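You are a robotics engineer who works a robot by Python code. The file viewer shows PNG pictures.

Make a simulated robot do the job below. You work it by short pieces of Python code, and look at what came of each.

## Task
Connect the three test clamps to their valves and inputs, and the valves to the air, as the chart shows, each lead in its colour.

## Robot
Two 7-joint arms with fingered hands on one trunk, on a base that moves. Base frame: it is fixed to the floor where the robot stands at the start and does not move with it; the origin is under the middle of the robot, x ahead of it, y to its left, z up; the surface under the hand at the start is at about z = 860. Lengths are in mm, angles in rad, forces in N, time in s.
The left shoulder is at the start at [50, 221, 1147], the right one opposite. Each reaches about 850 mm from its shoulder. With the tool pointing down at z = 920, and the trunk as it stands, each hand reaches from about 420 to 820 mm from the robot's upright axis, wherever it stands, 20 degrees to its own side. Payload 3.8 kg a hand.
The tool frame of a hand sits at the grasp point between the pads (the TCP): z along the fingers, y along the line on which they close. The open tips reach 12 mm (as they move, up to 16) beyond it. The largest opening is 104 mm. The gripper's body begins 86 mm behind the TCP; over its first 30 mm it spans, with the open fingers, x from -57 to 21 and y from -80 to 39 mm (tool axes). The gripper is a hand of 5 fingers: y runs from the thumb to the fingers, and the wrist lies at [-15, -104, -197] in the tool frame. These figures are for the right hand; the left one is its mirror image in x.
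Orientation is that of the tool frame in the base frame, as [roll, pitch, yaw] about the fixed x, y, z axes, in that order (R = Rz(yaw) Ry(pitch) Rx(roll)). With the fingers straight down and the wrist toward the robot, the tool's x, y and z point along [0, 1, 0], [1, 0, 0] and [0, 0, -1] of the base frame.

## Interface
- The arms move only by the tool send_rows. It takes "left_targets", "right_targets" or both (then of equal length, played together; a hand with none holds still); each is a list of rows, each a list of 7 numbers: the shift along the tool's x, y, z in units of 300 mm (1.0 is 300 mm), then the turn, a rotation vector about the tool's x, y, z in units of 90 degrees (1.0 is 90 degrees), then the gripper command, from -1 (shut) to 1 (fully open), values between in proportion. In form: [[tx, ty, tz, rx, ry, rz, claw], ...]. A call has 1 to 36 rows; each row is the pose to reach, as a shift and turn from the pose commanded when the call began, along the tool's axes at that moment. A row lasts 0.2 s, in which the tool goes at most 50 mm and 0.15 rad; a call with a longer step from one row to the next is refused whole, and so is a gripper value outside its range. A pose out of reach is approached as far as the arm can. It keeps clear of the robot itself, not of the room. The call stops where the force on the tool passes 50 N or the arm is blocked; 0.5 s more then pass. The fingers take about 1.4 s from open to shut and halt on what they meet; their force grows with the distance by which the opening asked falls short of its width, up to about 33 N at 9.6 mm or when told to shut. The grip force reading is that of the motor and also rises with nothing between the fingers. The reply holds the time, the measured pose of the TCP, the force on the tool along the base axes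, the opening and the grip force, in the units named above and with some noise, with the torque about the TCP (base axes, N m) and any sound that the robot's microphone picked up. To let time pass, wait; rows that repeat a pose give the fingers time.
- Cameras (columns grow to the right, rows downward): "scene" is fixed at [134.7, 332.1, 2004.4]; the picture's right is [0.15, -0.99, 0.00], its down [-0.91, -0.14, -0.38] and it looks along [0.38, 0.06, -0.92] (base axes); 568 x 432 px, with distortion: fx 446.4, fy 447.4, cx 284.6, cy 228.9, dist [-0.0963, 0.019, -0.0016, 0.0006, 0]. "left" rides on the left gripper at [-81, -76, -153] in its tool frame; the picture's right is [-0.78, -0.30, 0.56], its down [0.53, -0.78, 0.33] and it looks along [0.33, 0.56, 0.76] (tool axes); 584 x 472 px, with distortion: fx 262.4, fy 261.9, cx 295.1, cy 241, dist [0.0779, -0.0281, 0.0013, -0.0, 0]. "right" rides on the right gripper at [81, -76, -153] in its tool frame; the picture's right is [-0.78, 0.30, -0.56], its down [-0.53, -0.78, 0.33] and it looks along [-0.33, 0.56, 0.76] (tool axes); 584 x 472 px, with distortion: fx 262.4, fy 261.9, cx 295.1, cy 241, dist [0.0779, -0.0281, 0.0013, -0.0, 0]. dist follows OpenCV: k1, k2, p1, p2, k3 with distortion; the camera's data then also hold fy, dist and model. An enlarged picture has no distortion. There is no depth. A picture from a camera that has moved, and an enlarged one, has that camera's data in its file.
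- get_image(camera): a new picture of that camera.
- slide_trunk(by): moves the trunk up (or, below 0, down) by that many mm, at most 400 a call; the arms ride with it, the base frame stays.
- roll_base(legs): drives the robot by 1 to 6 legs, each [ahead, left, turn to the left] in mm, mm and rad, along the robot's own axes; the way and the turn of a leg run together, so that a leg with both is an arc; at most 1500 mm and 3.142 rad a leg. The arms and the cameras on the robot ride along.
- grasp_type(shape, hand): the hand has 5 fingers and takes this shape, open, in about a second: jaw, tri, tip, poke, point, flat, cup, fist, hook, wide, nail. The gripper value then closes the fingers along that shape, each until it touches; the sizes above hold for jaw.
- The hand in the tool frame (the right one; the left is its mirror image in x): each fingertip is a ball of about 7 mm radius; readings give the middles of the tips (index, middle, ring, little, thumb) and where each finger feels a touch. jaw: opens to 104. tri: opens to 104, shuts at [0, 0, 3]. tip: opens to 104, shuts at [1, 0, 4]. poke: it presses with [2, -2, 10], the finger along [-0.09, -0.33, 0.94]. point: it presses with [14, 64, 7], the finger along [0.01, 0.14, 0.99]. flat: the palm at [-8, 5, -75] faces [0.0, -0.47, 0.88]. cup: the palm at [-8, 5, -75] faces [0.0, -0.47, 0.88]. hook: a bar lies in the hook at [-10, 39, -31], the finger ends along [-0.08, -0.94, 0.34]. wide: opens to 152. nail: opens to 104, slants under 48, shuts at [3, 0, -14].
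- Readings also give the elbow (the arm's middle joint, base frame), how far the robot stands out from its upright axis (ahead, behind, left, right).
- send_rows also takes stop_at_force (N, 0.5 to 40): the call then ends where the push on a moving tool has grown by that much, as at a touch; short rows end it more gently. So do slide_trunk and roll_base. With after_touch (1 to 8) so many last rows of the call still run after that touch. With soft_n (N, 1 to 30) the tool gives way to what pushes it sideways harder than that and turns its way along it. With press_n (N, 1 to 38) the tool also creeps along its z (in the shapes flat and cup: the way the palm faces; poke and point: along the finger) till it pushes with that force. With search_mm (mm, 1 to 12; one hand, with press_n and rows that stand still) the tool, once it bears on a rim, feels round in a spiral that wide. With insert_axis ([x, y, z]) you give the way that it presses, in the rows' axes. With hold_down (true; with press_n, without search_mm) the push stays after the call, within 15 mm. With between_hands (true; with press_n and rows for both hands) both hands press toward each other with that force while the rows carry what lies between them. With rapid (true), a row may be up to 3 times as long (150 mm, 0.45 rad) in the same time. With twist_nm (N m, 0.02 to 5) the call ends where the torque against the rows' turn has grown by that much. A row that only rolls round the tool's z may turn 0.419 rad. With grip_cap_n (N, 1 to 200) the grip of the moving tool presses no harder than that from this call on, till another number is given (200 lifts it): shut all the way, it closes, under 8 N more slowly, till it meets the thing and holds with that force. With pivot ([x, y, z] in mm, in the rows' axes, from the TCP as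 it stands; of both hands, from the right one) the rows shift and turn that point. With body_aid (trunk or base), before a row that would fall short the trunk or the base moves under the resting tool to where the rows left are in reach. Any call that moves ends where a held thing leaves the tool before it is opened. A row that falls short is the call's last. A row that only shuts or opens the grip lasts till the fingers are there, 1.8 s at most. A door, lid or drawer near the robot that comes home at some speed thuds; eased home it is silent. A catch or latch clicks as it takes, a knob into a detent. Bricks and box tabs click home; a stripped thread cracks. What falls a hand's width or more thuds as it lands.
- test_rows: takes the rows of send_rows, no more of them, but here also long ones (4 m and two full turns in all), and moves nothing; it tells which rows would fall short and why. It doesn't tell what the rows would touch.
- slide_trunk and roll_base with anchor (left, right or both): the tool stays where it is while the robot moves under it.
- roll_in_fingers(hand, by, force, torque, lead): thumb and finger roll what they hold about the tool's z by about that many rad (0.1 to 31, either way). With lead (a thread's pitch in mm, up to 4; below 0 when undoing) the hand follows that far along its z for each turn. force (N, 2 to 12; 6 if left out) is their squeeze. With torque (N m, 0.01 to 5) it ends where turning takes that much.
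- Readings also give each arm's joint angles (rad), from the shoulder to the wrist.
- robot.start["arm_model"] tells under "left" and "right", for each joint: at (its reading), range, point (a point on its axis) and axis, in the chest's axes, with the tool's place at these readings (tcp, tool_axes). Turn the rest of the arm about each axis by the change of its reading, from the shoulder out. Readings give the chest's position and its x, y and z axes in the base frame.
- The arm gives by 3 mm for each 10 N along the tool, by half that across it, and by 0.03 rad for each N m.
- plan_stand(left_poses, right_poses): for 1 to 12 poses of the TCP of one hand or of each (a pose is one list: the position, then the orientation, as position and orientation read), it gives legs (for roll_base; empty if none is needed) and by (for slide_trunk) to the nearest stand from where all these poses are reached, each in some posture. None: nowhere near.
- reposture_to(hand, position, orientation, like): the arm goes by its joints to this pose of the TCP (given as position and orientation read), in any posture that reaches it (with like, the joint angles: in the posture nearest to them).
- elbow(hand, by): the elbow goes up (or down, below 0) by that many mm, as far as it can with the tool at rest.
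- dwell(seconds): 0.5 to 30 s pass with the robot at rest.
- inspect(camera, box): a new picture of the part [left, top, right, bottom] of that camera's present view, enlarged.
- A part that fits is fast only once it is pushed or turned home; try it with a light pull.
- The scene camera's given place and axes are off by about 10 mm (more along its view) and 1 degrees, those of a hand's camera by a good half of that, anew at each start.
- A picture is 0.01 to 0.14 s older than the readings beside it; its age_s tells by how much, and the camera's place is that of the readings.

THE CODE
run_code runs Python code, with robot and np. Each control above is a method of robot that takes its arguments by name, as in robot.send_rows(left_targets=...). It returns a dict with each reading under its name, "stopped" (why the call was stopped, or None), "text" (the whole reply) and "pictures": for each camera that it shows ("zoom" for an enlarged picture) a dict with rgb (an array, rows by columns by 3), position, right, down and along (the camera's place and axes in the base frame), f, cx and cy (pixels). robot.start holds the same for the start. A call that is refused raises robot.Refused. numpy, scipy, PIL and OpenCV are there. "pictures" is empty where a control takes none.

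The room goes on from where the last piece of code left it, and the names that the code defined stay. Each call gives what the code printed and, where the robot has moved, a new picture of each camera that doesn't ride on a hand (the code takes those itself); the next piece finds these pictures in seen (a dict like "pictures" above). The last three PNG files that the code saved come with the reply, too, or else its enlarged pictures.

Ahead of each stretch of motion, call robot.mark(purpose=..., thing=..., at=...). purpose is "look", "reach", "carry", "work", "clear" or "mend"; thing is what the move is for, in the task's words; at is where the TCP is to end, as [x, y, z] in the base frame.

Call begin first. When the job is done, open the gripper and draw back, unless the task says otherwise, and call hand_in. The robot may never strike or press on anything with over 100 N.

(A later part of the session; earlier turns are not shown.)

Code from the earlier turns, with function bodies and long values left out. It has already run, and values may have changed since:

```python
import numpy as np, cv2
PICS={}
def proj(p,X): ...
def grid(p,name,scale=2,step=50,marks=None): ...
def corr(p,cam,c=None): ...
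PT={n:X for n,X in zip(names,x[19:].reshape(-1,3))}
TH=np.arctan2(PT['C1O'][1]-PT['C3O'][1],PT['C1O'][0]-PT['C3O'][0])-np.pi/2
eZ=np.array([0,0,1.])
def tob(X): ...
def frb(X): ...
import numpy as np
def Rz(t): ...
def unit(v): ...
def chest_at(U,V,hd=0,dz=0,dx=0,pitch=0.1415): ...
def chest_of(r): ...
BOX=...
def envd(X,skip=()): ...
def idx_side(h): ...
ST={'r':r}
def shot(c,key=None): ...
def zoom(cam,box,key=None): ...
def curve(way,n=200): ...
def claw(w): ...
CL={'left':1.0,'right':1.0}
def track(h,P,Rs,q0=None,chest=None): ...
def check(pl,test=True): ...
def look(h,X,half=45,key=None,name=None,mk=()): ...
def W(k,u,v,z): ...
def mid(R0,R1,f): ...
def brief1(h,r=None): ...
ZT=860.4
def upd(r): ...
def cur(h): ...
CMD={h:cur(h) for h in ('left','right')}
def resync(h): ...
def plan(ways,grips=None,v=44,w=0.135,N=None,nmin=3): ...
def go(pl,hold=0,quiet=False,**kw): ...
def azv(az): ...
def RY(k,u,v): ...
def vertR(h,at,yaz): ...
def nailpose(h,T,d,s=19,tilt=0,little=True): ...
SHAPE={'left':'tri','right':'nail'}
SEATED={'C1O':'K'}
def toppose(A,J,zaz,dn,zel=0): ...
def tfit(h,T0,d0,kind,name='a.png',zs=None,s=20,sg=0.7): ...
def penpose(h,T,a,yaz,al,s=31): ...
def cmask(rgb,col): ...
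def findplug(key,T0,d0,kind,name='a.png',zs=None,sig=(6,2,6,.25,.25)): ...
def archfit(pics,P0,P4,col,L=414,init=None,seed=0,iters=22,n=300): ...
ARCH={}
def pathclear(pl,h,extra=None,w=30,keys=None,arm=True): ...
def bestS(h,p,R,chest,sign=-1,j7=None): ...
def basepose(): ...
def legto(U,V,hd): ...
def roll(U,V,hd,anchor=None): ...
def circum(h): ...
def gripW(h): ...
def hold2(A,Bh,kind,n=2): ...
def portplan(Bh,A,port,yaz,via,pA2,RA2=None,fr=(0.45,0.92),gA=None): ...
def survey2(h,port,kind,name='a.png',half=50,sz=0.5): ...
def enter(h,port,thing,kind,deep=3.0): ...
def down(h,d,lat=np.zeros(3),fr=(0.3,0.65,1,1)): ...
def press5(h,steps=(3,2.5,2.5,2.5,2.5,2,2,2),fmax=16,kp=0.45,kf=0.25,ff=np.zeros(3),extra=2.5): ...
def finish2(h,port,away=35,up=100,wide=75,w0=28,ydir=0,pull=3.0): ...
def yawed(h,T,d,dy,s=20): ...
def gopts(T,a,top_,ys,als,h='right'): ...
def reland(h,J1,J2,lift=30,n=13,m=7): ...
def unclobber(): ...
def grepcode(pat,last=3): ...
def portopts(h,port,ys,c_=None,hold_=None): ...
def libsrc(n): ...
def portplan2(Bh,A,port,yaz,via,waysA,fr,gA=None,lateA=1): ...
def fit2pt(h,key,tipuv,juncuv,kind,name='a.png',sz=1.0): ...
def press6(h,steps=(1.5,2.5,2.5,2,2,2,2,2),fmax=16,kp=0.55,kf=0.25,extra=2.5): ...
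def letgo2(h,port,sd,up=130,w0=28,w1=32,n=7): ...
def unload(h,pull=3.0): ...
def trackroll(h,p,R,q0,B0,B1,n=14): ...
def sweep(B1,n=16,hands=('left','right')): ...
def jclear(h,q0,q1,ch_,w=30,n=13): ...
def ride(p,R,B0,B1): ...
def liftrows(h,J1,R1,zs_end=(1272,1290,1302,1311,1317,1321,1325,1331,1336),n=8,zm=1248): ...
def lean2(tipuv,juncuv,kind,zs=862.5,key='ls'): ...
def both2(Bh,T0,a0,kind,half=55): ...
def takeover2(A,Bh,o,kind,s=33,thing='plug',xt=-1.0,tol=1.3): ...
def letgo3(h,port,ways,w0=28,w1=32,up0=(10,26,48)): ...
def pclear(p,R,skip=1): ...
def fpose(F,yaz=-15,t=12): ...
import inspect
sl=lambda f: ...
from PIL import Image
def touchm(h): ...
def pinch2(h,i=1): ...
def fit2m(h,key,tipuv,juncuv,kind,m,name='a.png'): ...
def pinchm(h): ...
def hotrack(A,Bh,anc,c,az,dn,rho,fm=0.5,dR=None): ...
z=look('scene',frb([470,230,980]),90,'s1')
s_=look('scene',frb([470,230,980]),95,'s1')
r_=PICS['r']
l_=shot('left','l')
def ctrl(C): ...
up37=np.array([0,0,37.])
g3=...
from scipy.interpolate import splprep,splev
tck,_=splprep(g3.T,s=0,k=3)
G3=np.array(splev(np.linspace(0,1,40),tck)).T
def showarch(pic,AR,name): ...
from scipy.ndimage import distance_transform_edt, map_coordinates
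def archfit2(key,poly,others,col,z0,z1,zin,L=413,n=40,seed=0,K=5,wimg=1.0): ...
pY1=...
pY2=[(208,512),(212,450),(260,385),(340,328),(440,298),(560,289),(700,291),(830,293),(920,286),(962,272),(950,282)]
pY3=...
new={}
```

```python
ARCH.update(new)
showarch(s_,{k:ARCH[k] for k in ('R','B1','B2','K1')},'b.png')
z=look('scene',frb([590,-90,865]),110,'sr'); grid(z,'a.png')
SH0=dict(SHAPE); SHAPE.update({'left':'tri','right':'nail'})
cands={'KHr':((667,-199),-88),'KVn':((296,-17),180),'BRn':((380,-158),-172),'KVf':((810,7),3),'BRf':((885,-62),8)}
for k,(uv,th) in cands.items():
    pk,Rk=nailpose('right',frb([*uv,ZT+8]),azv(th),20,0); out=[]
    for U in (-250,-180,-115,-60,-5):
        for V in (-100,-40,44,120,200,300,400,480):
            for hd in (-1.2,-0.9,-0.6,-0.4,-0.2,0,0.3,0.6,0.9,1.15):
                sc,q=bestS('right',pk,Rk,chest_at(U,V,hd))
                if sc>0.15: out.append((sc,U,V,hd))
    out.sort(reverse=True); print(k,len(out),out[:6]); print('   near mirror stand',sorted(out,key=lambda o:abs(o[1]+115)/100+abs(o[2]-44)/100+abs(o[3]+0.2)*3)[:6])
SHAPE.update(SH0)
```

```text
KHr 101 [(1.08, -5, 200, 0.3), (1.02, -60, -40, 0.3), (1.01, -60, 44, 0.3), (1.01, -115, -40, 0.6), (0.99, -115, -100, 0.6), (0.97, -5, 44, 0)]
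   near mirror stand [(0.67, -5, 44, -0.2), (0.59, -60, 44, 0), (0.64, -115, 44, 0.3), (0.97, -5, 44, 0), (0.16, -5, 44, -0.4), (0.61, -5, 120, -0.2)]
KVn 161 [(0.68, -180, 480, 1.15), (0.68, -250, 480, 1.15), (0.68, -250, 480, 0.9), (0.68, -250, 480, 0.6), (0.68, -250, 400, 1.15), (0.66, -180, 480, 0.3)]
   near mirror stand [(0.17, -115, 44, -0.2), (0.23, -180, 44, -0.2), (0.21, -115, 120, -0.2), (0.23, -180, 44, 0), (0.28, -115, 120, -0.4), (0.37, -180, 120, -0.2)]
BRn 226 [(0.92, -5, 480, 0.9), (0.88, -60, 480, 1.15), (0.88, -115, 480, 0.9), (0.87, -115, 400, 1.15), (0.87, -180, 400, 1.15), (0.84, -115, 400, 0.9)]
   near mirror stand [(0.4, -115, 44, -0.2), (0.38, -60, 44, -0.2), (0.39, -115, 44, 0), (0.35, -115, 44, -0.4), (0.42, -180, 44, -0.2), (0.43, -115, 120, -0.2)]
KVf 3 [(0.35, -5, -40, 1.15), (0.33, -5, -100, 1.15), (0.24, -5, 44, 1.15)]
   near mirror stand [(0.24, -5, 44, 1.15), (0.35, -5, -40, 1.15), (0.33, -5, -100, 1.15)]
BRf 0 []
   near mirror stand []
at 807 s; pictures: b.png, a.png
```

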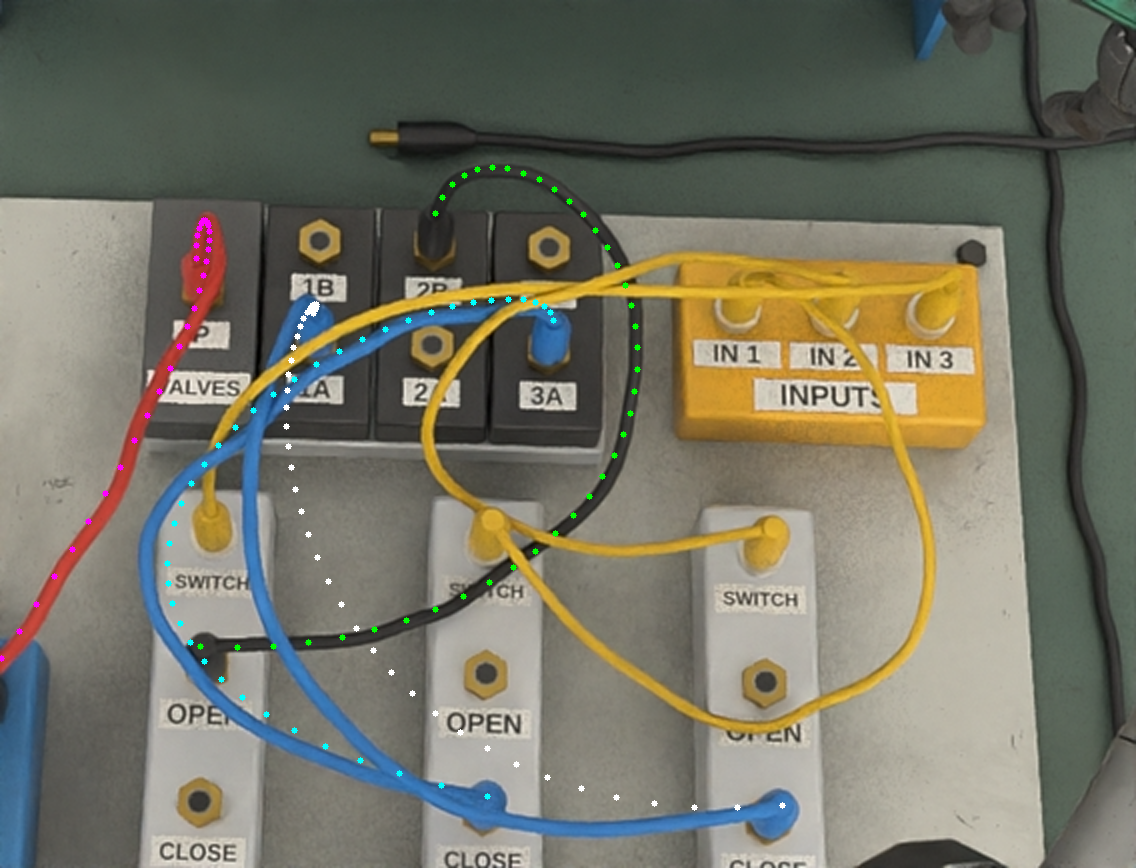

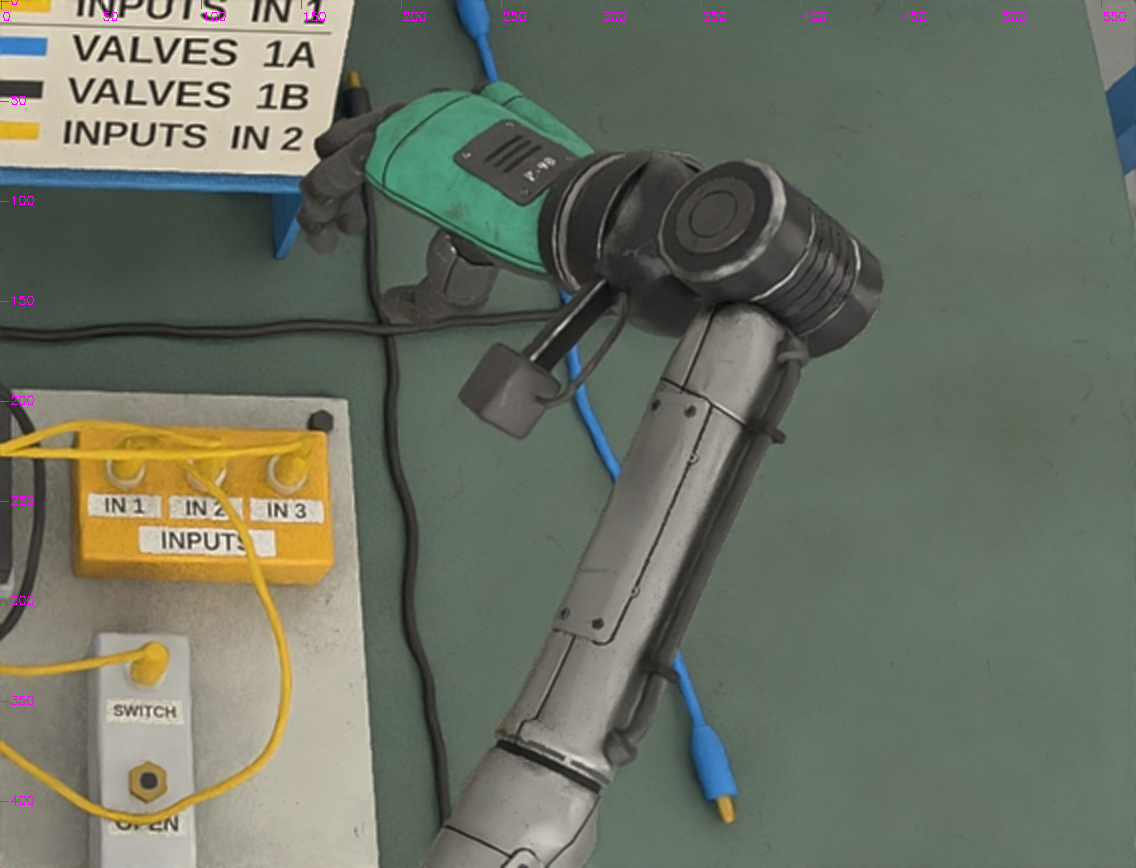

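```python
pB1=[(487,797),(410,785),(320,757),(225,705),(165,635),(147,560),(175,485),(250,425),(330,360),(430,318),(520,311),(553,320)]
pB2=[(782,805),(700,822),(590,829),(490,815),(390,770),(310,690),(265,600),(251,490),(262,400),(290,325),(305,300),(313,305)]
ARCH['B1']=archfit2('s1',pB1,[r_],'B',957,963,[960,1000,1035,1030,990])
ARCH['B2']=archfit2('s1',pB2,[r_],'B',957,963,[960,1000,1050,1045,995])
showarch(r_,{k:ARCH[k] for k in ('R','B1','B2','K1')},'b.png')
SHAPE.update({'left':'tri','right':'nail'})
chM=chest_at(-115,44,-0.2)
for port in ('C2O','3B','C1C','2A','C3O','1B'):
    portopts('left',port,[30,10,-10,-30,-50,-70],chM)
SHAPE.update(SH0)
```

```text
cost 43 len 413 [[328, 261, 957], [330, 299, 981], [338, 335, 1002], [354, 366, 1018], [380, 388, 1032], [416, 390, 1037], [446, 367, 1033], [474, 338, 1024], [500, 306, 1010], [519, 267, 985]]
cost 49 len 416 [[328, 146, 957], [319, 184, 968], [314, 222, 979], [316, 259, 990], [327, 293, 1002], [347, 322, 1011], [375, 342, 1020], [409, 353, 1026], [447, 355, 1025], [486, 348, 1014]]
C2O 30 [(0.24, {'Y1': 24, 'B2': 21}, 129, (40.7, 'clamp')), (0.23, {'B1': 23, 'K1': 18, 'Y1': 13, 'B2': 19}, 109, (13.7, 'clamp'))]
C2O 10 [(0.19, {'Y1': 23, 'B2': 24}, 117, (40.7, 'clamp')), (0.19, {'B1': 15, 'K1': 17, 'Y1': 9, 'B2': 15}, 91, (13.7, 'clamp'))]
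C2O -10 [(0.2, {'Y1': 24, 'B2': 18}, 105, (40.7, 'clamp')), (0.2, {'B1': 12, 'K1': 19, 'Y1': 8, 'B2': 8}, 86, (13.7, 'clamp'))]
C2O -30 [(0.27, {'B1': 23, 'Y1': 24, 'B2': 14}, 103, (40.7, 'clamp')), (0.27, {'B1': 11, 'K1': 20, 'Y1': 10, 'B2': 4}, 84, (13.7, 'clamp'))]
C2O -50 [(0.39, {'B1': 25, 'Y1': 23, 'B2': 13}, 77, (40.7, 'clamp')), (0.39, {'B1': 13, 'K1': 23, 'Y1': 9, 'B2': 4}, 70, (13.7, 'clamp'))]
C2O -70 [(0.53, {'B2': 16}, 58, (40.7, 'clamp')), (0.53, {'B1': 19, 'Y1': 11, 'B2': 8}, 43, (13.7, 'clamp'))]
3B 30 [(0.63, {'B1': 25, 'K1': -9, 'Y2': 4, 'Y3': -2}, 115, (45.7, 'valves')), (0.66, {'B1': 16, 'K1': -12, 'Y2': -2, 'Y3': -8}, 104, (18.7, 'valves'))]
3B 10 [(0.77, {'B1': 19, 'K1': -4, 'Y2': -2, 'Y3': -5}, 97, (45.7, 'valves')), (0.78, {'B1': 7, 'K1': -4, 'Y2': -8, 'Y3': -10}, 84, (18.7, 'valves'))]
3B -10 [(0.91, {'B1': 16, 'K1': 1, 'Y2': -3, 'Y3': -2}, 79, (45.6, 'valves')), (0.94, {'B1': 3, 'K1': -4, 'Y2': -9, 'Y3': -11}, 66, (18.6, 'valves'))]
3B -30 [(1.0, {'B1': 16, 'K1': 5, 'Y2': 0, 'Y3': 5}, 62, (45.6, 'valves')), (1.04, {'B1': 4, 'K1': -6, 'Y2': -6, 'Y3': -5}, 49, (18.6, 'valves'))]
3B -50 [(0.94, {'B1': 19, 'K1': 8, 'Y2': 9, 'Y3': 15}, 54, (45.6, 'valves')), (0.94, {'B1': 7, 'K1': 5, 'Y2': 3, 'Y3': 8}, 33, (18.6, 'valves'))]
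3B -70 [(0.71, {'K1': 6, 'Y2': 21, 'Y3': 25}, 37, (45.6, 'valves')), (0.71, {'B1': 18, 'K1': 8, 'Y2': 14, 'Y3': 22}, 24, (18.6, 'valves'))]
C1C 30 [(0.07, {'R': 22, 'B1': -11}, 104, (34.9, 'head')), (0.07, {'B1': -12, 'K1': 14, 'B2': 23}, 104, (13.7, 'clamp'))]
C1C 10 [(0.08, {'R': 14, 'B1': -5, 'B2': 16}, 134, (33.7, 'head')), (0.07, {'B1': -11, 'K1': 14, 'B2': 16}, 131, (13.7, 'clamp'))]
C1C -10 [(0.14, {'R': 12, 'B1': -9, 'B2': 10}, 121, (33.6, 'head')), (0.14, {'R': 23, 'B1': -8, 'K1': 14, 'B2': 11}, 157, (13.7, 'clamp'))]
C1C -30 [(0.25, {'R': 12, 'B1': -4, 'B2': 6}, 108, (34.8, 'head')), (0.25, {'R': 15, 'B1': -8, 'K1': 16, 'B2': 9}, 133, (13.7, 'clamp'))]
C1C -50 [(0.39, {'R': 11, 'B1': -11, 'B2': 6}, 100, (37.2, 'head')), (0.39, {'R': 5, 'B1': -9, 'K1': 22, 'B2': 10}, 86, (13.7, 'clamp'))]
C1C -70 [(0.53, {'R': 4, 'B1': -7, 'B2': 6}, 97, (40.7, 'clamp')), (0.53, {'R': -8, 'B1': -8, 'B2': 10}, 74, (13.7, 'clamp'))]
2A 30 [(0.58, {'B1': 2, 'K1': 13, 'B2': 19, 'Y2': -6, 'Y3': -4}, 100, (45.6, 'valves')), (0.61, {'B1': -4, 'K1': 6, 'B2': 1, 'Y2': 7, 'Y3': 2}, 87, (18.6, 'valves'))]
2A 10 [(0.75, {'B1': 5, 'K1': 8, 'B2': 23, 'Y2': -4, 'Y3': -3}, 88, (45.6, 'valves')), (0.75, {'B1': 2, 'K1': 1, 'B2': 8, 'Y2': 9, 'Y3': -3}, 74, (18.6, 'valves'))]
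2A -10 [(0.78, {'B1': 5, 'K1': 7, 'Y2': 4, 'Y3': -1}, 64, (45.6, 'valves')), (0.77, {'B1': 9, 'K1': 4, 'B2': 14, 'Y2': 11, 'Y3': -5}, 47, (18.6, 'valves'))]
2A -30 [(0.87, {'B1': 0, 'K1': 8, 'Y2': 5, 'Y3': 6}, 53, (45.6, 'valves')), (0.86, {'B1': 3, 'K1': 4, 'B2': 20, 'Y2': 7, 'Y3': 4}, 30, (18.6, 'valves'))]
2A -50 [(0.97, {'B1': -9, 'K1': 9, 'B2': 19, 'Y2': -5, 'Y3': 8}, 49, (45.6, 'valves')), (1.01, {'R': 19, 'B1': -11, 'K1': 1, 'B2': 14, 'Y2': -1, 'Y3': 5}, 25, (18.6, 'valves'))]
2A -70 [(0.81, {'B1': -4, 'K1': 8, 'B2': 12, 'Y2': -8, 'Y3': -4}, 45, (45.6, 'valves')), (0.83, {'R': 17, 'B1': -4, 'K1': -1, 'B2': 3, 'Y2': -6, 'Y3': -7}, 24, (18.6, 'valves'))]
C3O 30 [(0.36, {}, 173, (40.7, 'clamp')), (0.36, {'Y1': 4, 'B2': 23, 'Y3': 15}, 139, (13.7, 'clamp'))]
C3O 10 [(0.27, {}, 90, (40.7, 'clamp')), (0.27, {'Y1': 5, 'B2': 15, 'Y3': 15}, 88, (13.7, 'clamp'))]
C3O -10 [(0.23, {}, 95, (40.7, 'clamp')), (0.23, {'Y1': 7, 'B2': 12, 'Y3': 15}, 83, (13.7, 'clamp'))]
C3O -30 [(0.26, {}, 88, (40.7, 'clamp')), (0.26, {'Y1': 9, 'B2': 17, 'Y3': 17}, 74, (13.7, 'clamp'))]
C3O -50 [(0.34, {}, 82, (40.7, 'clamp')), (0.34, {'Y1': 7, 'B2': 25, 'Y3': 23}, 72, (13.7, 'clamp'))]
C3O -70 [(0.46, {}, 80, (40.7, 'clamp')), (0.46, {'Y1': 2}, 66, (13.7, 'clamp'))]
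1B 30 [(0.69, {'R': 7, 'B1': 23, 'B2': 22, 'Y2': 15}, 80, (45.6, 'valves')), (0.72, {'R': 0, 'B1': 13, 'B2': 14, 'Y2': 6}, 63, (18.7, 'valves'))]
1B 10 [(0.84, {'R': 14, 'B1': 21, 'B2': 16, 'Y2': 12}, 64, (45.6, 'valves')), (0.89, {'R': 5, 'B1': 12, 'B2': 4, 'Y2': 3}, 46, (18.6, 'valves'))]
1B -10 [(0.97, {'R': 21, 'B2': 11, 'Y2': 16}, 50, (45.5, 'valves')), (1.01, {'R': 10, 'B1': 16, 'B2': 1, 'Y2': 7}, 28, (18.5, 'valves'))]
1B -30 [(1.0, {'R': 9, 'B2': 14}, 46, (45.5, 'valves')), (1.0, {'R': 3, 'K1': 22, 'B2': 5, 'Y2': 18}, 24, (18.5, 'valves'))]
1B -50 [(0.8, {'R': 0, 'K1': 18, 'B2': 23}, 34, (45.5, 'valves')), (0.8, {'R': -8, 'K1': 11, 'B2': 18}, 13, (18.5, 'valves'))]
1B -70 [(0.51, {'R': -2, 'K1': 16}, 19, (45.5, 'valves')), (0.51, {'R': -12, 'K1': 7}, -3, (18.5, 'valves'))]
at 807 s; pictures: b.png
```

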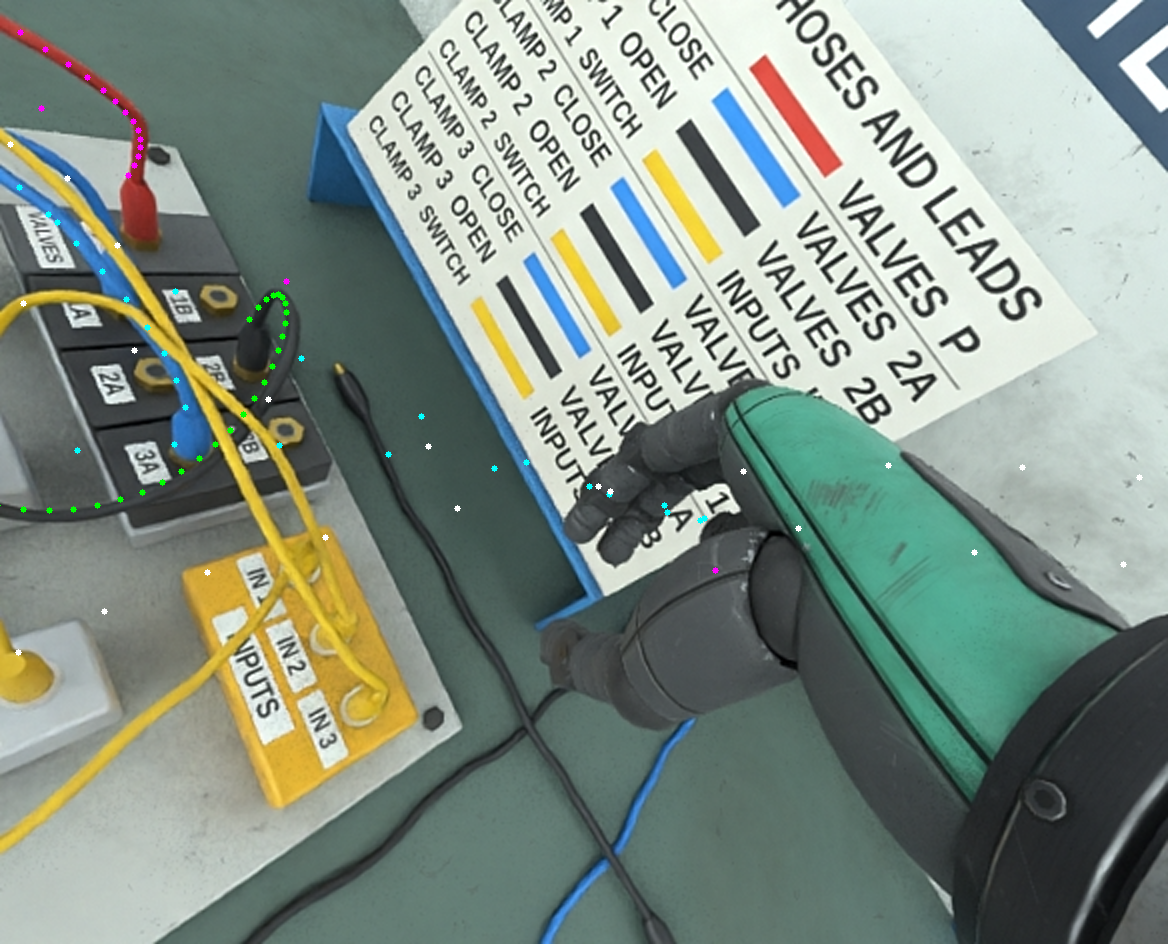

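```python
cp,cR=chest_of(ST['r']); u,v,hd=basepose(); rel_=Rz(TH+hd).T@(cp-frb([u,v,0])); print(rel_,np.arcsin(-cR[2,0]),ST['r']['trunk travel left (down, up)'],ST['r']['stands out'],basepose())
DZ=rel_[2]-1152.4; DX=rel_[0]-11.5; PI_=np.arcsin(-cR[2,0])
def chB(U,V,hd): return chest_at(U,V,hd,DZ,DX,PI_)
SHAPE.update({'left':'tri','right':'nail'})
hl=(np.array([1.3*idx_side('left'),-0.5,35.]),unit(np.array([0.05*idx_side('left'),0,1])))
def portpose(h,port,y,dz=0): R=vertR(h,hl[1],y); return PT[port]+[0,0,dz]-R@hl[0],R
def leanpose(U,V,th=-95,ln=39):
    a_=azv(th)*np.sin(np.radians(ln))-eZ*np.cos(np.radians(ln)); return penpose('left',frb([U,V,862.5]),a_,th+95,3.5)
pk,Rk=nailpose('right',frb([667,-199,ZT+8]),azv(-88),20,0)
rows=[]
for U in (-180,-150,-115,-80,-50):
    for V in (-60,-20,20,60,100):
        for hd in (-0.4,-0.2,0,0.2):
            c_=chB(U,V,hd)
            s=[bestS('right',pk,Rk,c_)[0],bestS('right',*toppose('right',[460,-220,1315],25,-58,-32),c_)[0],bestS('left',*leanpose(440,-255),c_)[0],
               bestS('left',*portpose('left','C2O',-50),c_)[0],bestS('left',*portpose('left','3B',-50),c_)[0],bestS('left',*portpose('left','C1C',-45),c_)[0],bestS('left',*portpose('left','2A',-25),c_)[0],bestS('left',*portpose('left','C3O',-45),c_)[0],bestS('left',*portpose('left','1B',-20),c_)[0]]
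            rows.append((min(s[1:]),U,V,hd,s))
rows.sort(reverse=True)
for r0 in rows[:12]: print(r0)
print('with pick'); 
for r0 in sorted(rows,key=lambda r:-min(r[4][:5]))[:8]: print(r0)
SHAPE.update(SH0)
```

```text
[   2.     3.8 1178.3] 0.11233612011102517 [-251.0, 206.0] [654.0, 347.0, 530.0, 694.0] (np.float64(-115.2498650567527), np.float64(476.4628827142785), np.float64(0.21860490623207934))
lib.py def jm(h,Q):
    r=MD[h]['rng']; return np.minimum(Q-r[:,0],r[:,1]-Q).min(-1)

None
(0.49, -150, -20, -0.2, [-1, 0.59, 0.71, 0.64, 0.54, 0.65, 1.03, 0.49, 0.68])
(0.48, -150, 20, -0.2, [-1, 0.48, 0.58, 0.58, 0.61, 0.55, 1.07, 0.48, 0.76])
(0.47, -115, -20, 0, [-1, 0.88, 0.47, 0.65, 0.49, 0.65, 1.0, 0.52, 0.65])
(0.44, -150, -60, -0.2, [-1, 0.67, 0.85, 0.71, 0.44, 0.68, 0.95, 0.51, 0.55])
(0.43, -50, -60, 0.2, [0.84, 0.63, 0.43, 0.63, 0.6, 0.68, 1.05, 0.45, 0.7])
(0.4, -80, -60, 0, [0.06, 0.89, 0.65, 0.58, 0.7, 0.64, 1.04, 0.4, 0.79])
(0.39, -115, -60, 0, [-1, 0.97, 0.6, 0.72, 0.39, 0.76, 0.93, 0.54, 0.53])
(0.38, -80, 20, 0, [0.19, 0.85, 0.38, 0.46, 0.82, 0.43, 0.93, 0.38, 0.96])
(0.38, -80, -20, 0, [0.16, 0.88, 0.52, 0.52, 0.78, 0.53, 0.98, 0.38, 0.89])
(0.38, -115, -60, -0.2, [-1, 0.89, 0.89, 0.58, 0.73, 0.57, 1.02, 0.38, 0.81])
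(0.35, -115, 20, -0.2, [-1, 0.74, 0.62, 0.45, 0.87, 0.43, 0.9, 0.35, 0.98])
(0.35, -115, -20, -0.2, [-1, 0.83, 0.76, 0.51, 0.81, 0.54, 0.95, 0.35, 0.91])
with pick
(0.28, -50, -60, 0, [0.5, 0.77, 0.68, 0.47, 0.9, 0.56, 0.9, 0.28, 0.97])
(0.43, -50, -60, 0.2, [0.84, 0.63, 0.43, 0.63, 0.6, 0.68, 1.05, 0.45, 0.7])
(0.27, -50, -20, 0, [0.54, 0.83, 0.55, 0.4, 0.97, 0.44, 0.83, 0.27, 1.06])
(0.26, -50, 20, 0, [0.55, 0.84, 0.41, 0.35, 1.01, 0.34, 0.79, 0.26, 1.04])
(0.3, -50, -20, 0.2, [0.87, 0.69, 0.3, 0.57, 0.67, 0.57, 1.04, 0.44, 0.8])
(0.28, -80, -60, 0.2, [0.63, 0.74, 0.38, 0.75, 0.28, 0.78, 0.88, 0.58, 0.45])
(0.25, -50, 60, 0, [0.54, 0.75, 0.26, 0.31, 1.03, 0.25, 0.76, 0.28, 0.99])
(0.25, -80, -20, 0.2, [0.66, 0.8, 0.25, 0.69, 0.39, 0.67, 0.95, 0.56, 0.58])
at 807 s; pictures: none, as the robot has not moved
```

```python
z=zoom('scene',[400,100,568,432],'sn'); grid(z,'a.png')
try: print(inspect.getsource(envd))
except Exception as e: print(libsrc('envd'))
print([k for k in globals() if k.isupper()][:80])
print(list(PICS.keys()))
for k in ('left','right'):
    p=robot.start['pictures'].get(k)
    print(k,None if p is None else (tob(p['position']),tob(np.array(p['along'])*100)))
Image.fromarray(np.hstack([robot.start['pictures'][k]['rgb'] for k in ('left','right')])).resize((2336//1,944//1)).save('b.png')
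```

```text
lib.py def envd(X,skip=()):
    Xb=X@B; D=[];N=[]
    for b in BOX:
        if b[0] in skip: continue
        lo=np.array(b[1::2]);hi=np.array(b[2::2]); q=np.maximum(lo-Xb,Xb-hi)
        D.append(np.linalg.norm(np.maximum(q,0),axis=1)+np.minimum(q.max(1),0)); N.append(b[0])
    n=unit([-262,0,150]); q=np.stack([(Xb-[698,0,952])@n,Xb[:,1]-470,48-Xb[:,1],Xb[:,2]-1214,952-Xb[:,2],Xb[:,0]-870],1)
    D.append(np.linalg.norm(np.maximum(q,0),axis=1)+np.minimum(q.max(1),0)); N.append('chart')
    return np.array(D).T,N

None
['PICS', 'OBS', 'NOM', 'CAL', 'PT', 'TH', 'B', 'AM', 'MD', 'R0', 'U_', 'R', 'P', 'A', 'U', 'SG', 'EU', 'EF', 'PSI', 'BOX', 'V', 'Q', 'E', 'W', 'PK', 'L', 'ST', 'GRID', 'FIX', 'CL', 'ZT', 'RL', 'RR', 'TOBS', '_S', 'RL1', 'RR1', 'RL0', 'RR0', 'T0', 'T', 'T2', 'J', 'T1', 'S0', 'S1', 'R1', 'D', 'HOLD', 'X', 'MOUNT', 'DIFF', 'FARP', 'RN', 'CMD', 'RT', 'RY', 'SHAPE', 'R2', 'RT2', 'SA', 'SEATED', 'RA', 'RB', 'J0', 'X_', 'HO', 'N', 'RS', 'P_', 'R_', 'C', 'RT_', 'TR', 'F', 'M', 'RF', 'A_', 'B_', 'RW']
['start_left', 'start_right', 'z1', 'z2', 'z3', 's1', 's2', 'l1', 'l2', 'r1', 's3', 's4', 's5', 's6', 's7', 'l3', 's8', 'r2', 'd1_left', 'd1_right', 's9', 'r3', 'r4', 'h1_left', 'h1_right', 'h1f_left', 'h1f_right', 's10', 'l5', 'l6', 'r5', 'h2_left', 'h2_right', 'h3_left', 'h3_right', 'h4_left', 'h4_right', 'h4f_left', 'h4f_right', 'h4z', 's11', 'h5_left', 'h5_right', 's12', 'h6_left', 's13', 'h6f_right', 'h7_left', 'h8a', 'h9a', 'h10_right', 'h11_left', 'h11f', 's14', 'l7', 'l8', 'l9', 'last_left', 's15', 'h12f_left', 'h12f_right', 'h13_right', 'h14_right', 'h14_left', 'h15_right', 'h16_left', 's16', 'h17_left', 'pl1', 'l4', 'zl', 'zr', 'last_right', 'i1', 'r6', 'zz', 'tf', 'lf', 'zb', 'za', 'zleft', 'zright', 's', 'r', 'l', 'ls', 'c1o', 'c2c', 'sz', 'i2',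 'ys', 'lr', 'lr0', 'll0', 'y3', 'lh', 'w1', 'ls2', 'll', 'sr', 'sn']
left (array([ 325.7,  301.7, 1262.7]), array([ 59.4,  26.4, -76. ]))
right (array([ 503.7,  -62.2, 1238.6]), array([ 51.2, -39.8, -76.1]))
at 807 s; pictures: a.png
```

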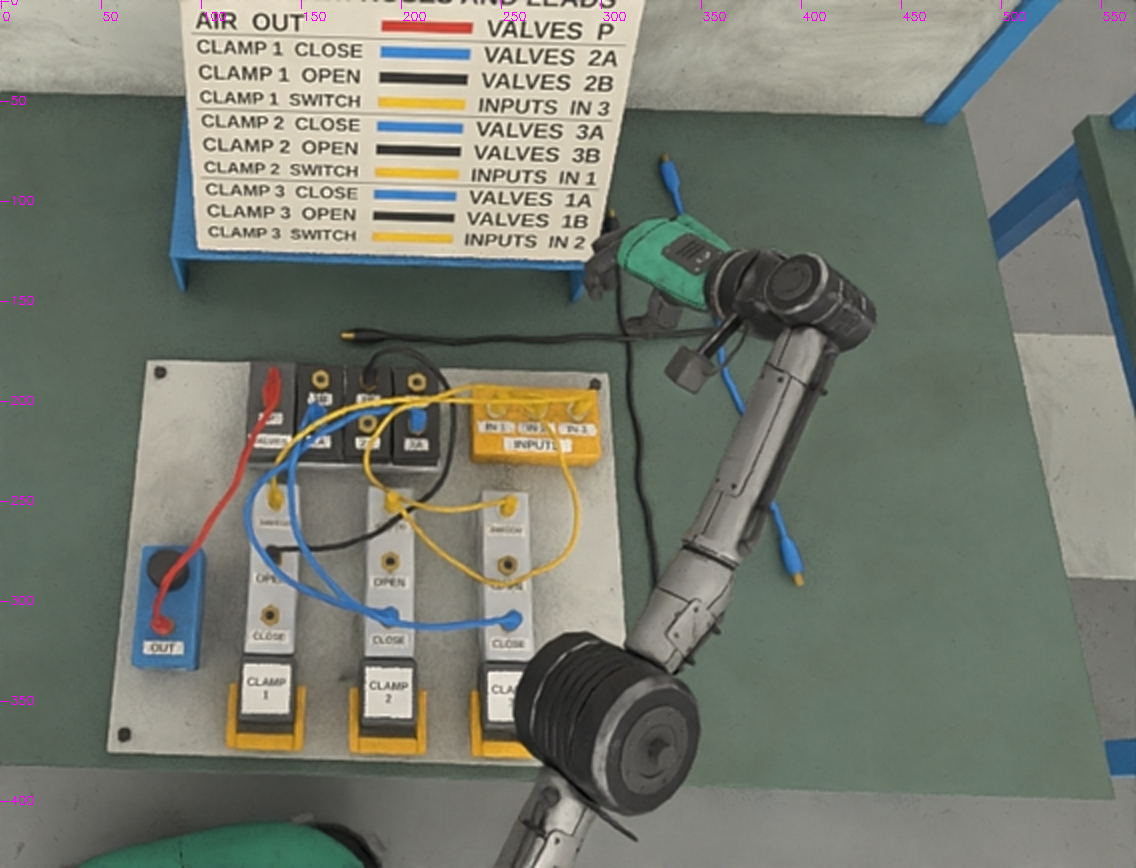

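```python
for uv in [(1112,795),(965,115),(1075,130),(1136,330),(1125,125),(930,120)]: print(uv,tob(W('sn',*uv,ZT)))
print(BOX)
grid(PICS['start_right'],'a.png')
```

```text
(1112, 795) [ 190.9 -434.4  860.4]
(965, 115) [ 957.  -437.3  860.4]
(1075, 130) [ 939.4 -566.9  860.4]
(1136, 330) [ 676.9 -576.3  860.4]
(1125, 125) [ 948.3 -629.5  860.4]
(930, 120) [ 948.6 -393.3  860.4]
[('table', 188, 953, -340, 940, 700, 860.5), ('plate', 201, 609, 20, 528, 860, 868), ('wall', 953, 1003, -340, 940, 860, 1800), ('valves', 488, 589, 208, 411, 860, 919), ('in', 511, 565, 44, 176, 860, 916), ('riser', 693, 878, 49, 496, 860, 952), ('clamp', 288, 458, 351.2, 397.2, 860, 918), ('head', 208, 290, 338.2, 410.2, 860, 930), ('clamp', 288, 458, 236.60000000000002, 282.6, 860, 918), ('head', 208, 290, 223.60000000000002, 295.6, 860, 930), ('clamp', 288, 458, 121.9, 167.9, 860, 918), ('head', 208, 290, 108.9, 180.9, 860, 930), ('air', 279, 394, 442, 504, 860, 916), ('knob', 344, 388, 451, 495, 860, 950), ('knob', 343, 391, 451, 499, 860, 948)]
at 807 s; pictures: a.png
```

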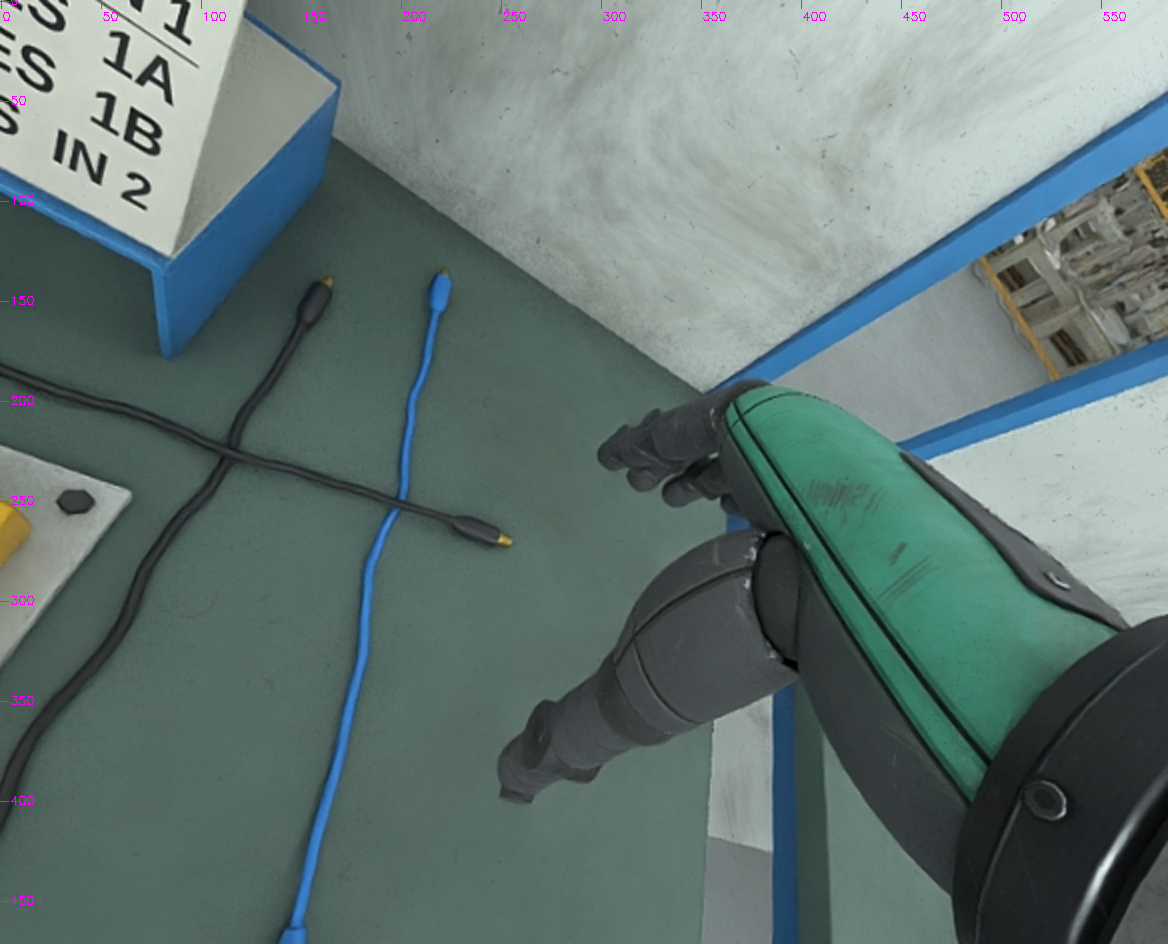

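```python
BOX[0]=('table',188,953,-436,940,700,860.5); BOX[2]=('wall',953,1003,-1900,940,860,1800); BOX.append(('nb',188,953,-1900,-567,700,900))
SHAPE.update({'left':'tri','right':'nail'})
for B1 in [(-55,-55,0.15),(-60,-60,0.1),(-55,-70,0.12),(-45,-70,0.12)]:
    c_=chB(*B1)
    print(B1,[bestS('right',pk,Rk,c_)[0],bestS('right',*toppose('right',[460,-220,1315],25,-58,-32),c_)[0],bestS('left',*leanpose(440,-255),c_)[0],
               bestS('left',*portpose('left','C2O',-50),c_)[0],bestS('left',*portpose('left','3B',-50),c_)[0],bestS('left',*portpose('left','C1C',-45),c_)[0],bestS('left',*portpose('left','2A',-25),c_)[0],bestS('left',*portpose('left','C3O',-45),c_)[0],bestS('left',*portpose('left','1B',-20),c_)[0]])
SHAPE.update(SH0)
B1=(-55,-60,0.12); print(legto(*B1)); sweep(B1); print([tob(ride(*cur(h),basepose(),B1)[0]) for h in ('left','right')])
print(ST['r']['right_joint angles'])
```

```text
(-55, -55, 0.15) [0.74, 0.69, 0.47, 0.6, 0.66, 0.64, 1.05, 0.43, 0.76]
(-60, -60, 0.1) [0.61, 0.73, 0.54, 0.59, 0.69, 0.64, 1.05, 0.41, 0.78]
(-55, -70, 0.12) [0.67, 0.69, 0.56, 0.6, 0.68, 0.67, 1.06, 0.41, 0.76]
(-45, -70, 0.12) [0.75, 0.66, 0.57, 0.57, 0.75, 0.64, 1.01, 0.37, 0.82]
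[-31.015333378389165, -539.1630161618599, -0.09860490623207935]
left [(394, 307), (362, 307), (330, 307), (299, 307), (268, 292), (237, 271), (208, 253), (180, 239), (154, 227), (130, 221), (110, 220), (95, 221), (90, 226), (95, 236), (109, 249), (131, 248)]
right [(111, 140), (129, 147), (151, 162), (177, 181), (207, 205), (239, 225), (273, 225), (307, 225), (342, 225), (377, 225), (399, 225), (423, 225), (448, 225), (470, 206), (494, 193), (519, 186)]
[array([ 467.1,  294.5, 1161. ]), array([ 602.7, -539.5, 1096.8])]
[1.834, 0.815, -0.962, 0.206, 1.541, -1.492, -1.03]
at 807 s; pictures: none, as the robot has not moved
```

```python
B1=(-55,-62,0.12)
q=trackroll('right',*cur('right'),np.array(ST['r']['right_joint angles']),basepose(),B1)
SHAPE.update({'right':'nail'}); pk,Rk=nailpose('right',frb([667,-199,ZT+8]),azv(-88),20,0); SHAPE.update(SH0)
p0,R0=cur('right'); C=curve([(p0,R0),(pk+[0,0,30],Rk)],12)
Q,info=track('right',C[0],C[1],q,chB(*B1)); print(info,Q[-1].round(2))
```

```text
(-103, 400, np.float64(0.2), 0.57, [1.6, 1.0, -0.9, 0.9, 1.6, -1.4, -0.6])
(-88, 285, np.float64(0.18), 0.69, [1.6, 1.0, -1.0, 1.3, 1.6, -1.3, -0.2])
(-74, 169, np.float64(0.16), 0.78, [1.7, 0.8, -1.2, 1.4, 1.5, -1.2, 0.1])
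(-63, 54, np.float64(0.14), 0.84, [1.8, 0.6, -1.3, 1.3, 1.5, -1.2, 0.3])
(-55, -62, np.float64(0.12), 0.64, [1.9, 0.2, -1.4, 1.1, 1.4, -1.1, 0.4])
(-55, -62, np.float64(0.12), 0.64, [1.9, 0.2, -1.4, 1.1, 1.4, -1.1, 0.4])
(0.08, 0.63, 90) [ 1.5  0.6 -1.6  1.1  1.  -0.9  0.8]
at 807 s; pictures: none, as the robot has not moved
```

```python
robot.mark(purpose='reach',thing='black lead lying across behind the valves',at=[float(x) for x in pk])
ch=roll(*B1,anchor='right')
print(ST['r']['text'][:600])
print(chest_of(ST['r']))
```

```text
None [-62.1 -45.5   0.1]
t 817.9 None [] left [ 466.5  297.2 1160.4] F [-0.5, -0.3, -0.2] w 29.9 g 0.0 tips [-1.5, 22.2, -14.5] [-2.6, -22.7, -14.1] touch []
t 817.9 None [] right [ 579.8   68.2 1095.1] F [0.2, 0.4, -0.8] w 27.7 g 0.2 tips [9.1, 20.8, 3.7] [0.1, -21.8, 3.4] touch []
time: 817.9
left_position: [427.1, 351.5, 1160.4]
left_orientation: [-3.14, 0.002, 1.368]
left_ft_force: [-0.5, -0.3, -0.2]
left_ft_torque: [0.01, -0.04, -0.02]
left_width: 29.9
left_grip_force: 0.0
left_shape: nail
left_fingertips: [[-1.5, 22.2, -14.5], [9.4, -3.6, -47.1], [25.4, -7.6, -54.5], [36.2, -8.8, -61.4], [-2.6, -22.7, -14.1]]
left_joint angles: [2.489, 1.023, -2.11, 1.55, 1.948, -1.108, 0.023]
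left_elbow: [8.5, 432.5, 1288.3]
right_position: [567.3, 137.9, 1095.1]
right_orientation: [3.061, -0.052, 2.346]
right_ft_force: [0.2, 0.4, -0.8]
right_ft_torque: [0.06, 0.0, -0.01]
right_wid
(array([ -53.1,  -52.5, 1178.9]), array([[ 1. , -0.2,  0.1],
       [ 0.2,  1. ,  0. ],
       [-0.1,  0. ,  1. ]]))
at 818 s; pictures: scene
```

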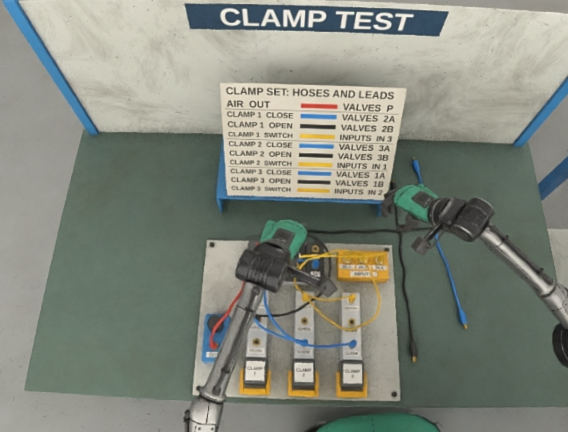

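```python
upd(robot.grasp_type(shape='nail',hand='right')); SHAPE['right']='nail'; CL['right']=1.0
upd(robot.grasp_type(shape='tri',hand='left')); SHAPE['left']='tri'; CL['left']=1.0
resync('left'); resync('right'); brief1('left'); brief1('right'); print(basepose())
z=look('scene',frb([667,-175,868]),25,'ys')
T,d=findplug('ys',frb([667,-199,ZT+8]),azv(-88),'K')
grid(shot('left','l'),'b.png')
```

```text
t 819.9 None [] left [ 466.4  297.4 1160.4] F [0.2, 0.2, -0.6] w 97.1 g 0.0 tips [-7.9, 55.9, 3.0] [0.1, -58.8, 2.2] touch []
t 819.9 None [] right [ 579.7   68.3 1095.2] F [0.4, 0.1, 0.6] w 91.6 g 0.0 tips [-0.4, 58.1, 2.1] [0.4, -58.6, 1.7] touch []
(np.float64(-62.05685119450556), np.float64(-45.419348518258104), np.float64(0.10660490623207933))
plug [ 640.5 -199.5  868.8] az -124 score 23
at 822 s; pictures: scene, a.png, b.png
```

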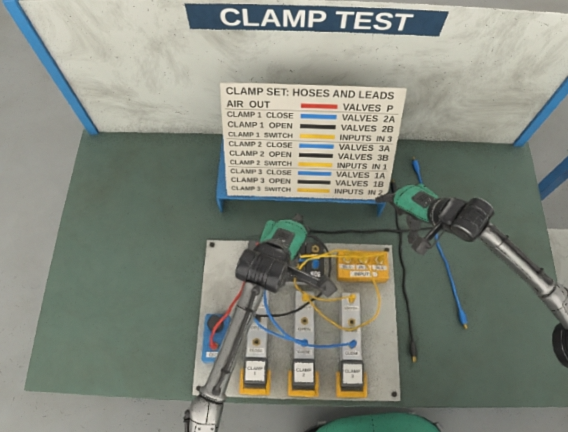

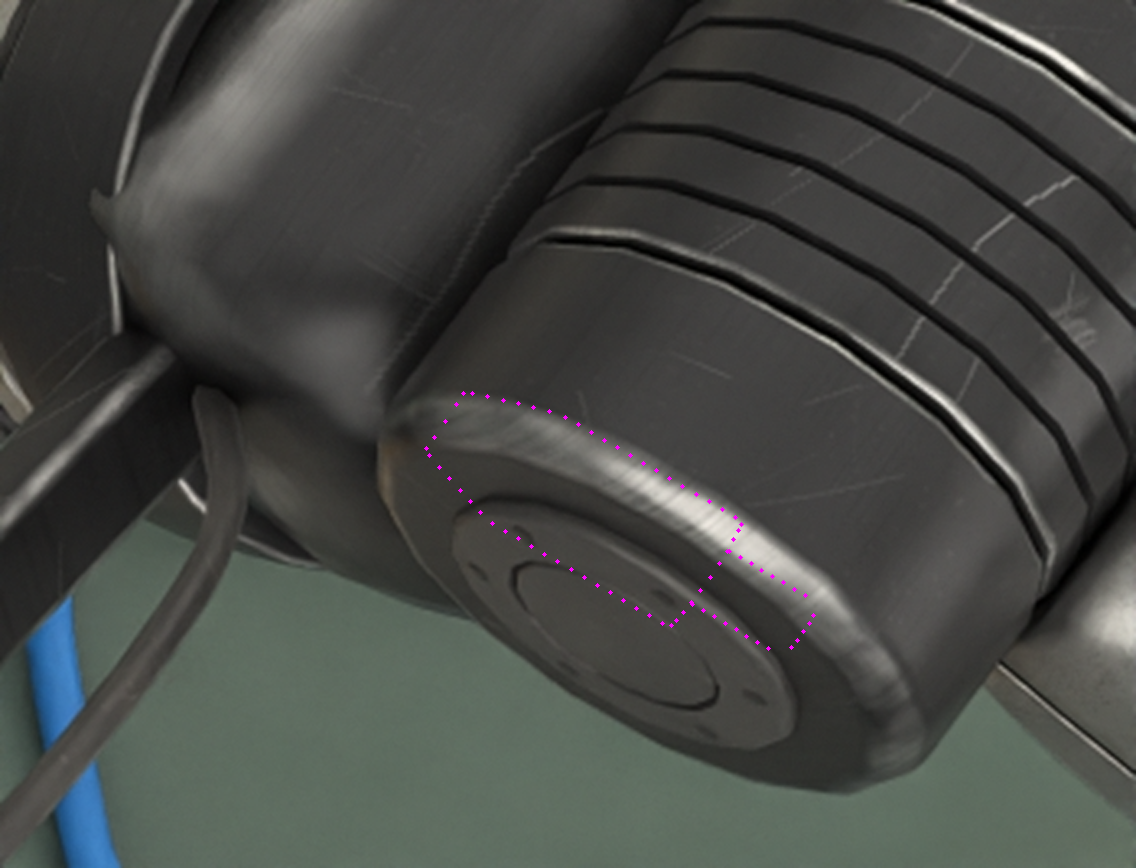

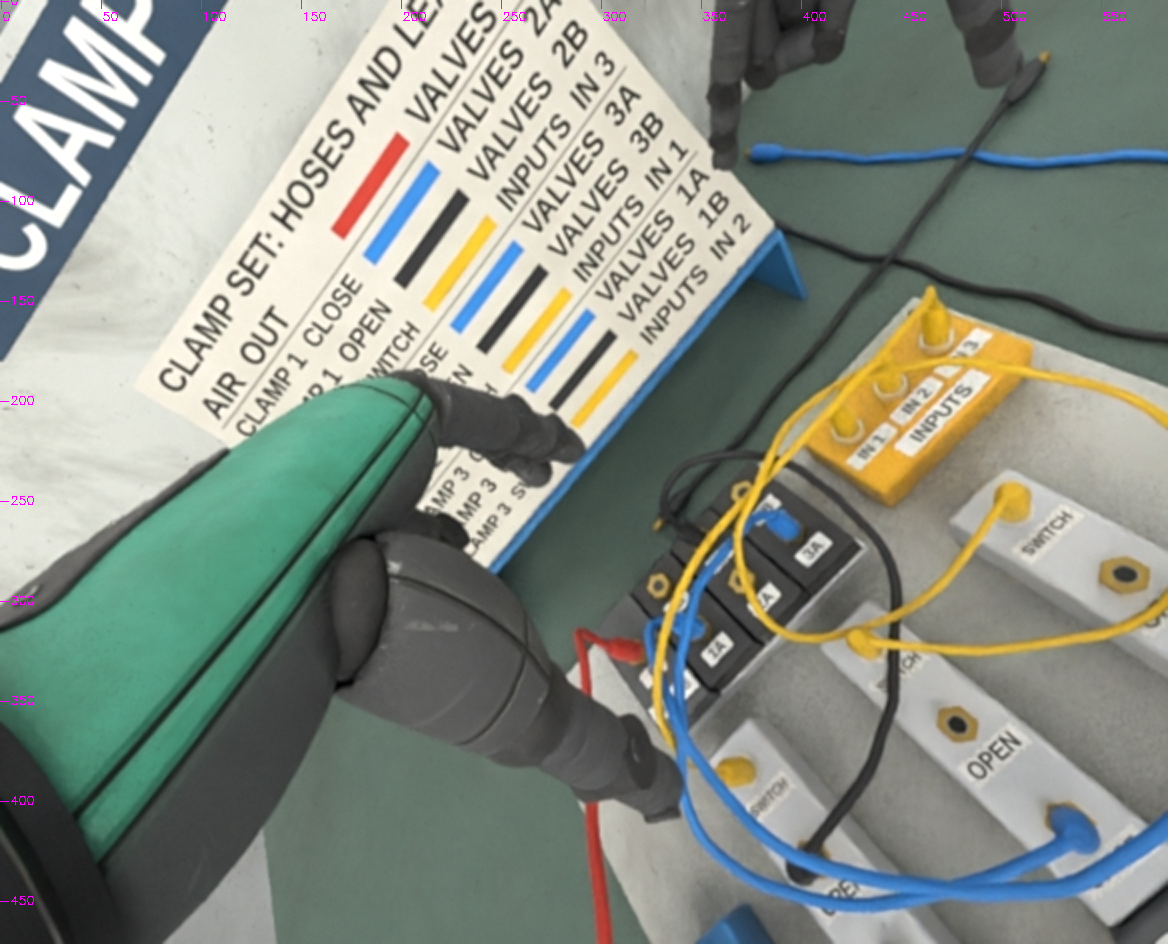

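```python
print(tob(W('l',1048,53,ZT+8)))
l_=PICS['l']
ARCH['B1']=archfit2('s1',pB1,[r_,l_],'B',957,963,[960,1000,1035,1030,990])
ARCH['B2']=archfit2('s1',pB2,[r_,l_],'B',957,963,[960,1000,1030,1030,995])
ARCH['Y1']=archfit2('s1',pY1,[r_,l_],'Y',957,956,[950,920,940,985,970])
ARCH['Y2']=archfit2('s1',pY2,[r_,l_],'Y',957,956,[985,1025,1020,1018,985])
ARCH['Y3']=archfit2('s1',pY3,[r_,l_],'Y',957,956,[950,935,990,1015,975])
showarch(l_,ARCH,'b.png')
T,d=frb([667,-199,ZT+8]),azv(-88); pk,Rk=nailpose('right',T,d,20,0)
p0,R0=CMD['right']
pl=plan({'right':[(frb([640,-110,1020]),mid(R0,Rk,0.7)),(pk+[0,0,70],Rk),(pk+[0,0,30],Rk)]},{'right':claw(24)}); check(pl); pathclear(pl,'right',None,60,arm=False)
robot.mark(purpose='reach',thing='plug of the first black lead on the right',at=[float(x) for x in pk])
go(pl,hold=1)
T,d,pk,Rk=tfit('right',T,d,'K')
```

```text
[ 667.7 -198.8  868.4]
cost 54 len 414 [[328, 261, 957], [334, 299, 954], [346, 336, 952], [365, 370, 954], [394, 393, 968], [429, 394, 984], [454, 369, 1003], [476, 338, 1018], [498, 306, 1017], [513, 268, 1002]]
cost 65 len 415 [[328, 146, 957], [320, 183, 960], [316, 221, 964], [319, 258, 971], [330, 293, 983], [350, 322, 995], [377, 343, 1012], [409, 353, 1025], [447, 355, 1025], [486, 348, 1015]]
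cost 58 len 412 [[439, 261, 957], [412, 235, 934], [388, 205, 916], [368, 169, 916], [370, 132, 928], [386, 97, 944], [419, 86, 965], [454, 94, 983], [494, 105, 982], [529, 127, 971]]
cost 43 len 418 [[439, 376, 957], [460, 367, 1010], [481, 342, 1031], [500, 312, 1032], [512, 277, 1024], [518, 241, 1017], [519, 205, 1014], [521, 168, 1011], [523, 131, 1006], [529, 93, 995]]
cost 41 len 415 [[438, 146, 957], [434, 180, 940], [435, 217, 927], [443, 255, 932], [461, 283, 961], [491, 281, 988], [513, 255, 1006], [520, 221, 1019], [534, 185, 1011], [543, 143, 981]]
right N 11 clear 10 (43.1, 'table', [2.0, -43.0, -30.0]) track (0.07, 0.64, 75) [1.36, 0.52, -1.27, 1.02, 0.89, -1.0, 0.65]
arm-arm 0 173
every row is in reach
right fingertips at the last pose, as now bent (base frame): [[740.0, -91.0, 882.0], [681.0, -109.0, 931.0], [680.0, -126.0, 940.0], [681.0, -137.0, 946.0], [625.0, -109.0, 882.0]]
[[114, 99], [122, 99], [136, 99], [152, 99], [172, 99], [194, 99], [197, 99], [189, 99], [174, 77], [163, 52], [160, 43]]
["right joints allow a turn about the tool's z of: [0.873, -0.873]"]
err [-1.4 -0.7  3.5] 0.006 t 826.9 None [] right [ 667.8 -182.4  882.7] F [0.1, -0.2, -0.5] w 22.3 g 0.1 tips [3.1, 17.5, -14.6] [2.2, -19.6, -15.8] touch []
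plug [ 667.  -198.7  864.7] az -85 score 27 moved [ 0.   0.3 -3.7]
right tip(tool) [-18.1  -1.3  15.4] alpha -83.7 ay 3.4 s 24.0 off [ 3.  -1.7 28. ] tip(bench) [ 667.  -198.7  864.7] tilt 83.5
at 827 s; pictures: scene, b.png, a.png
```

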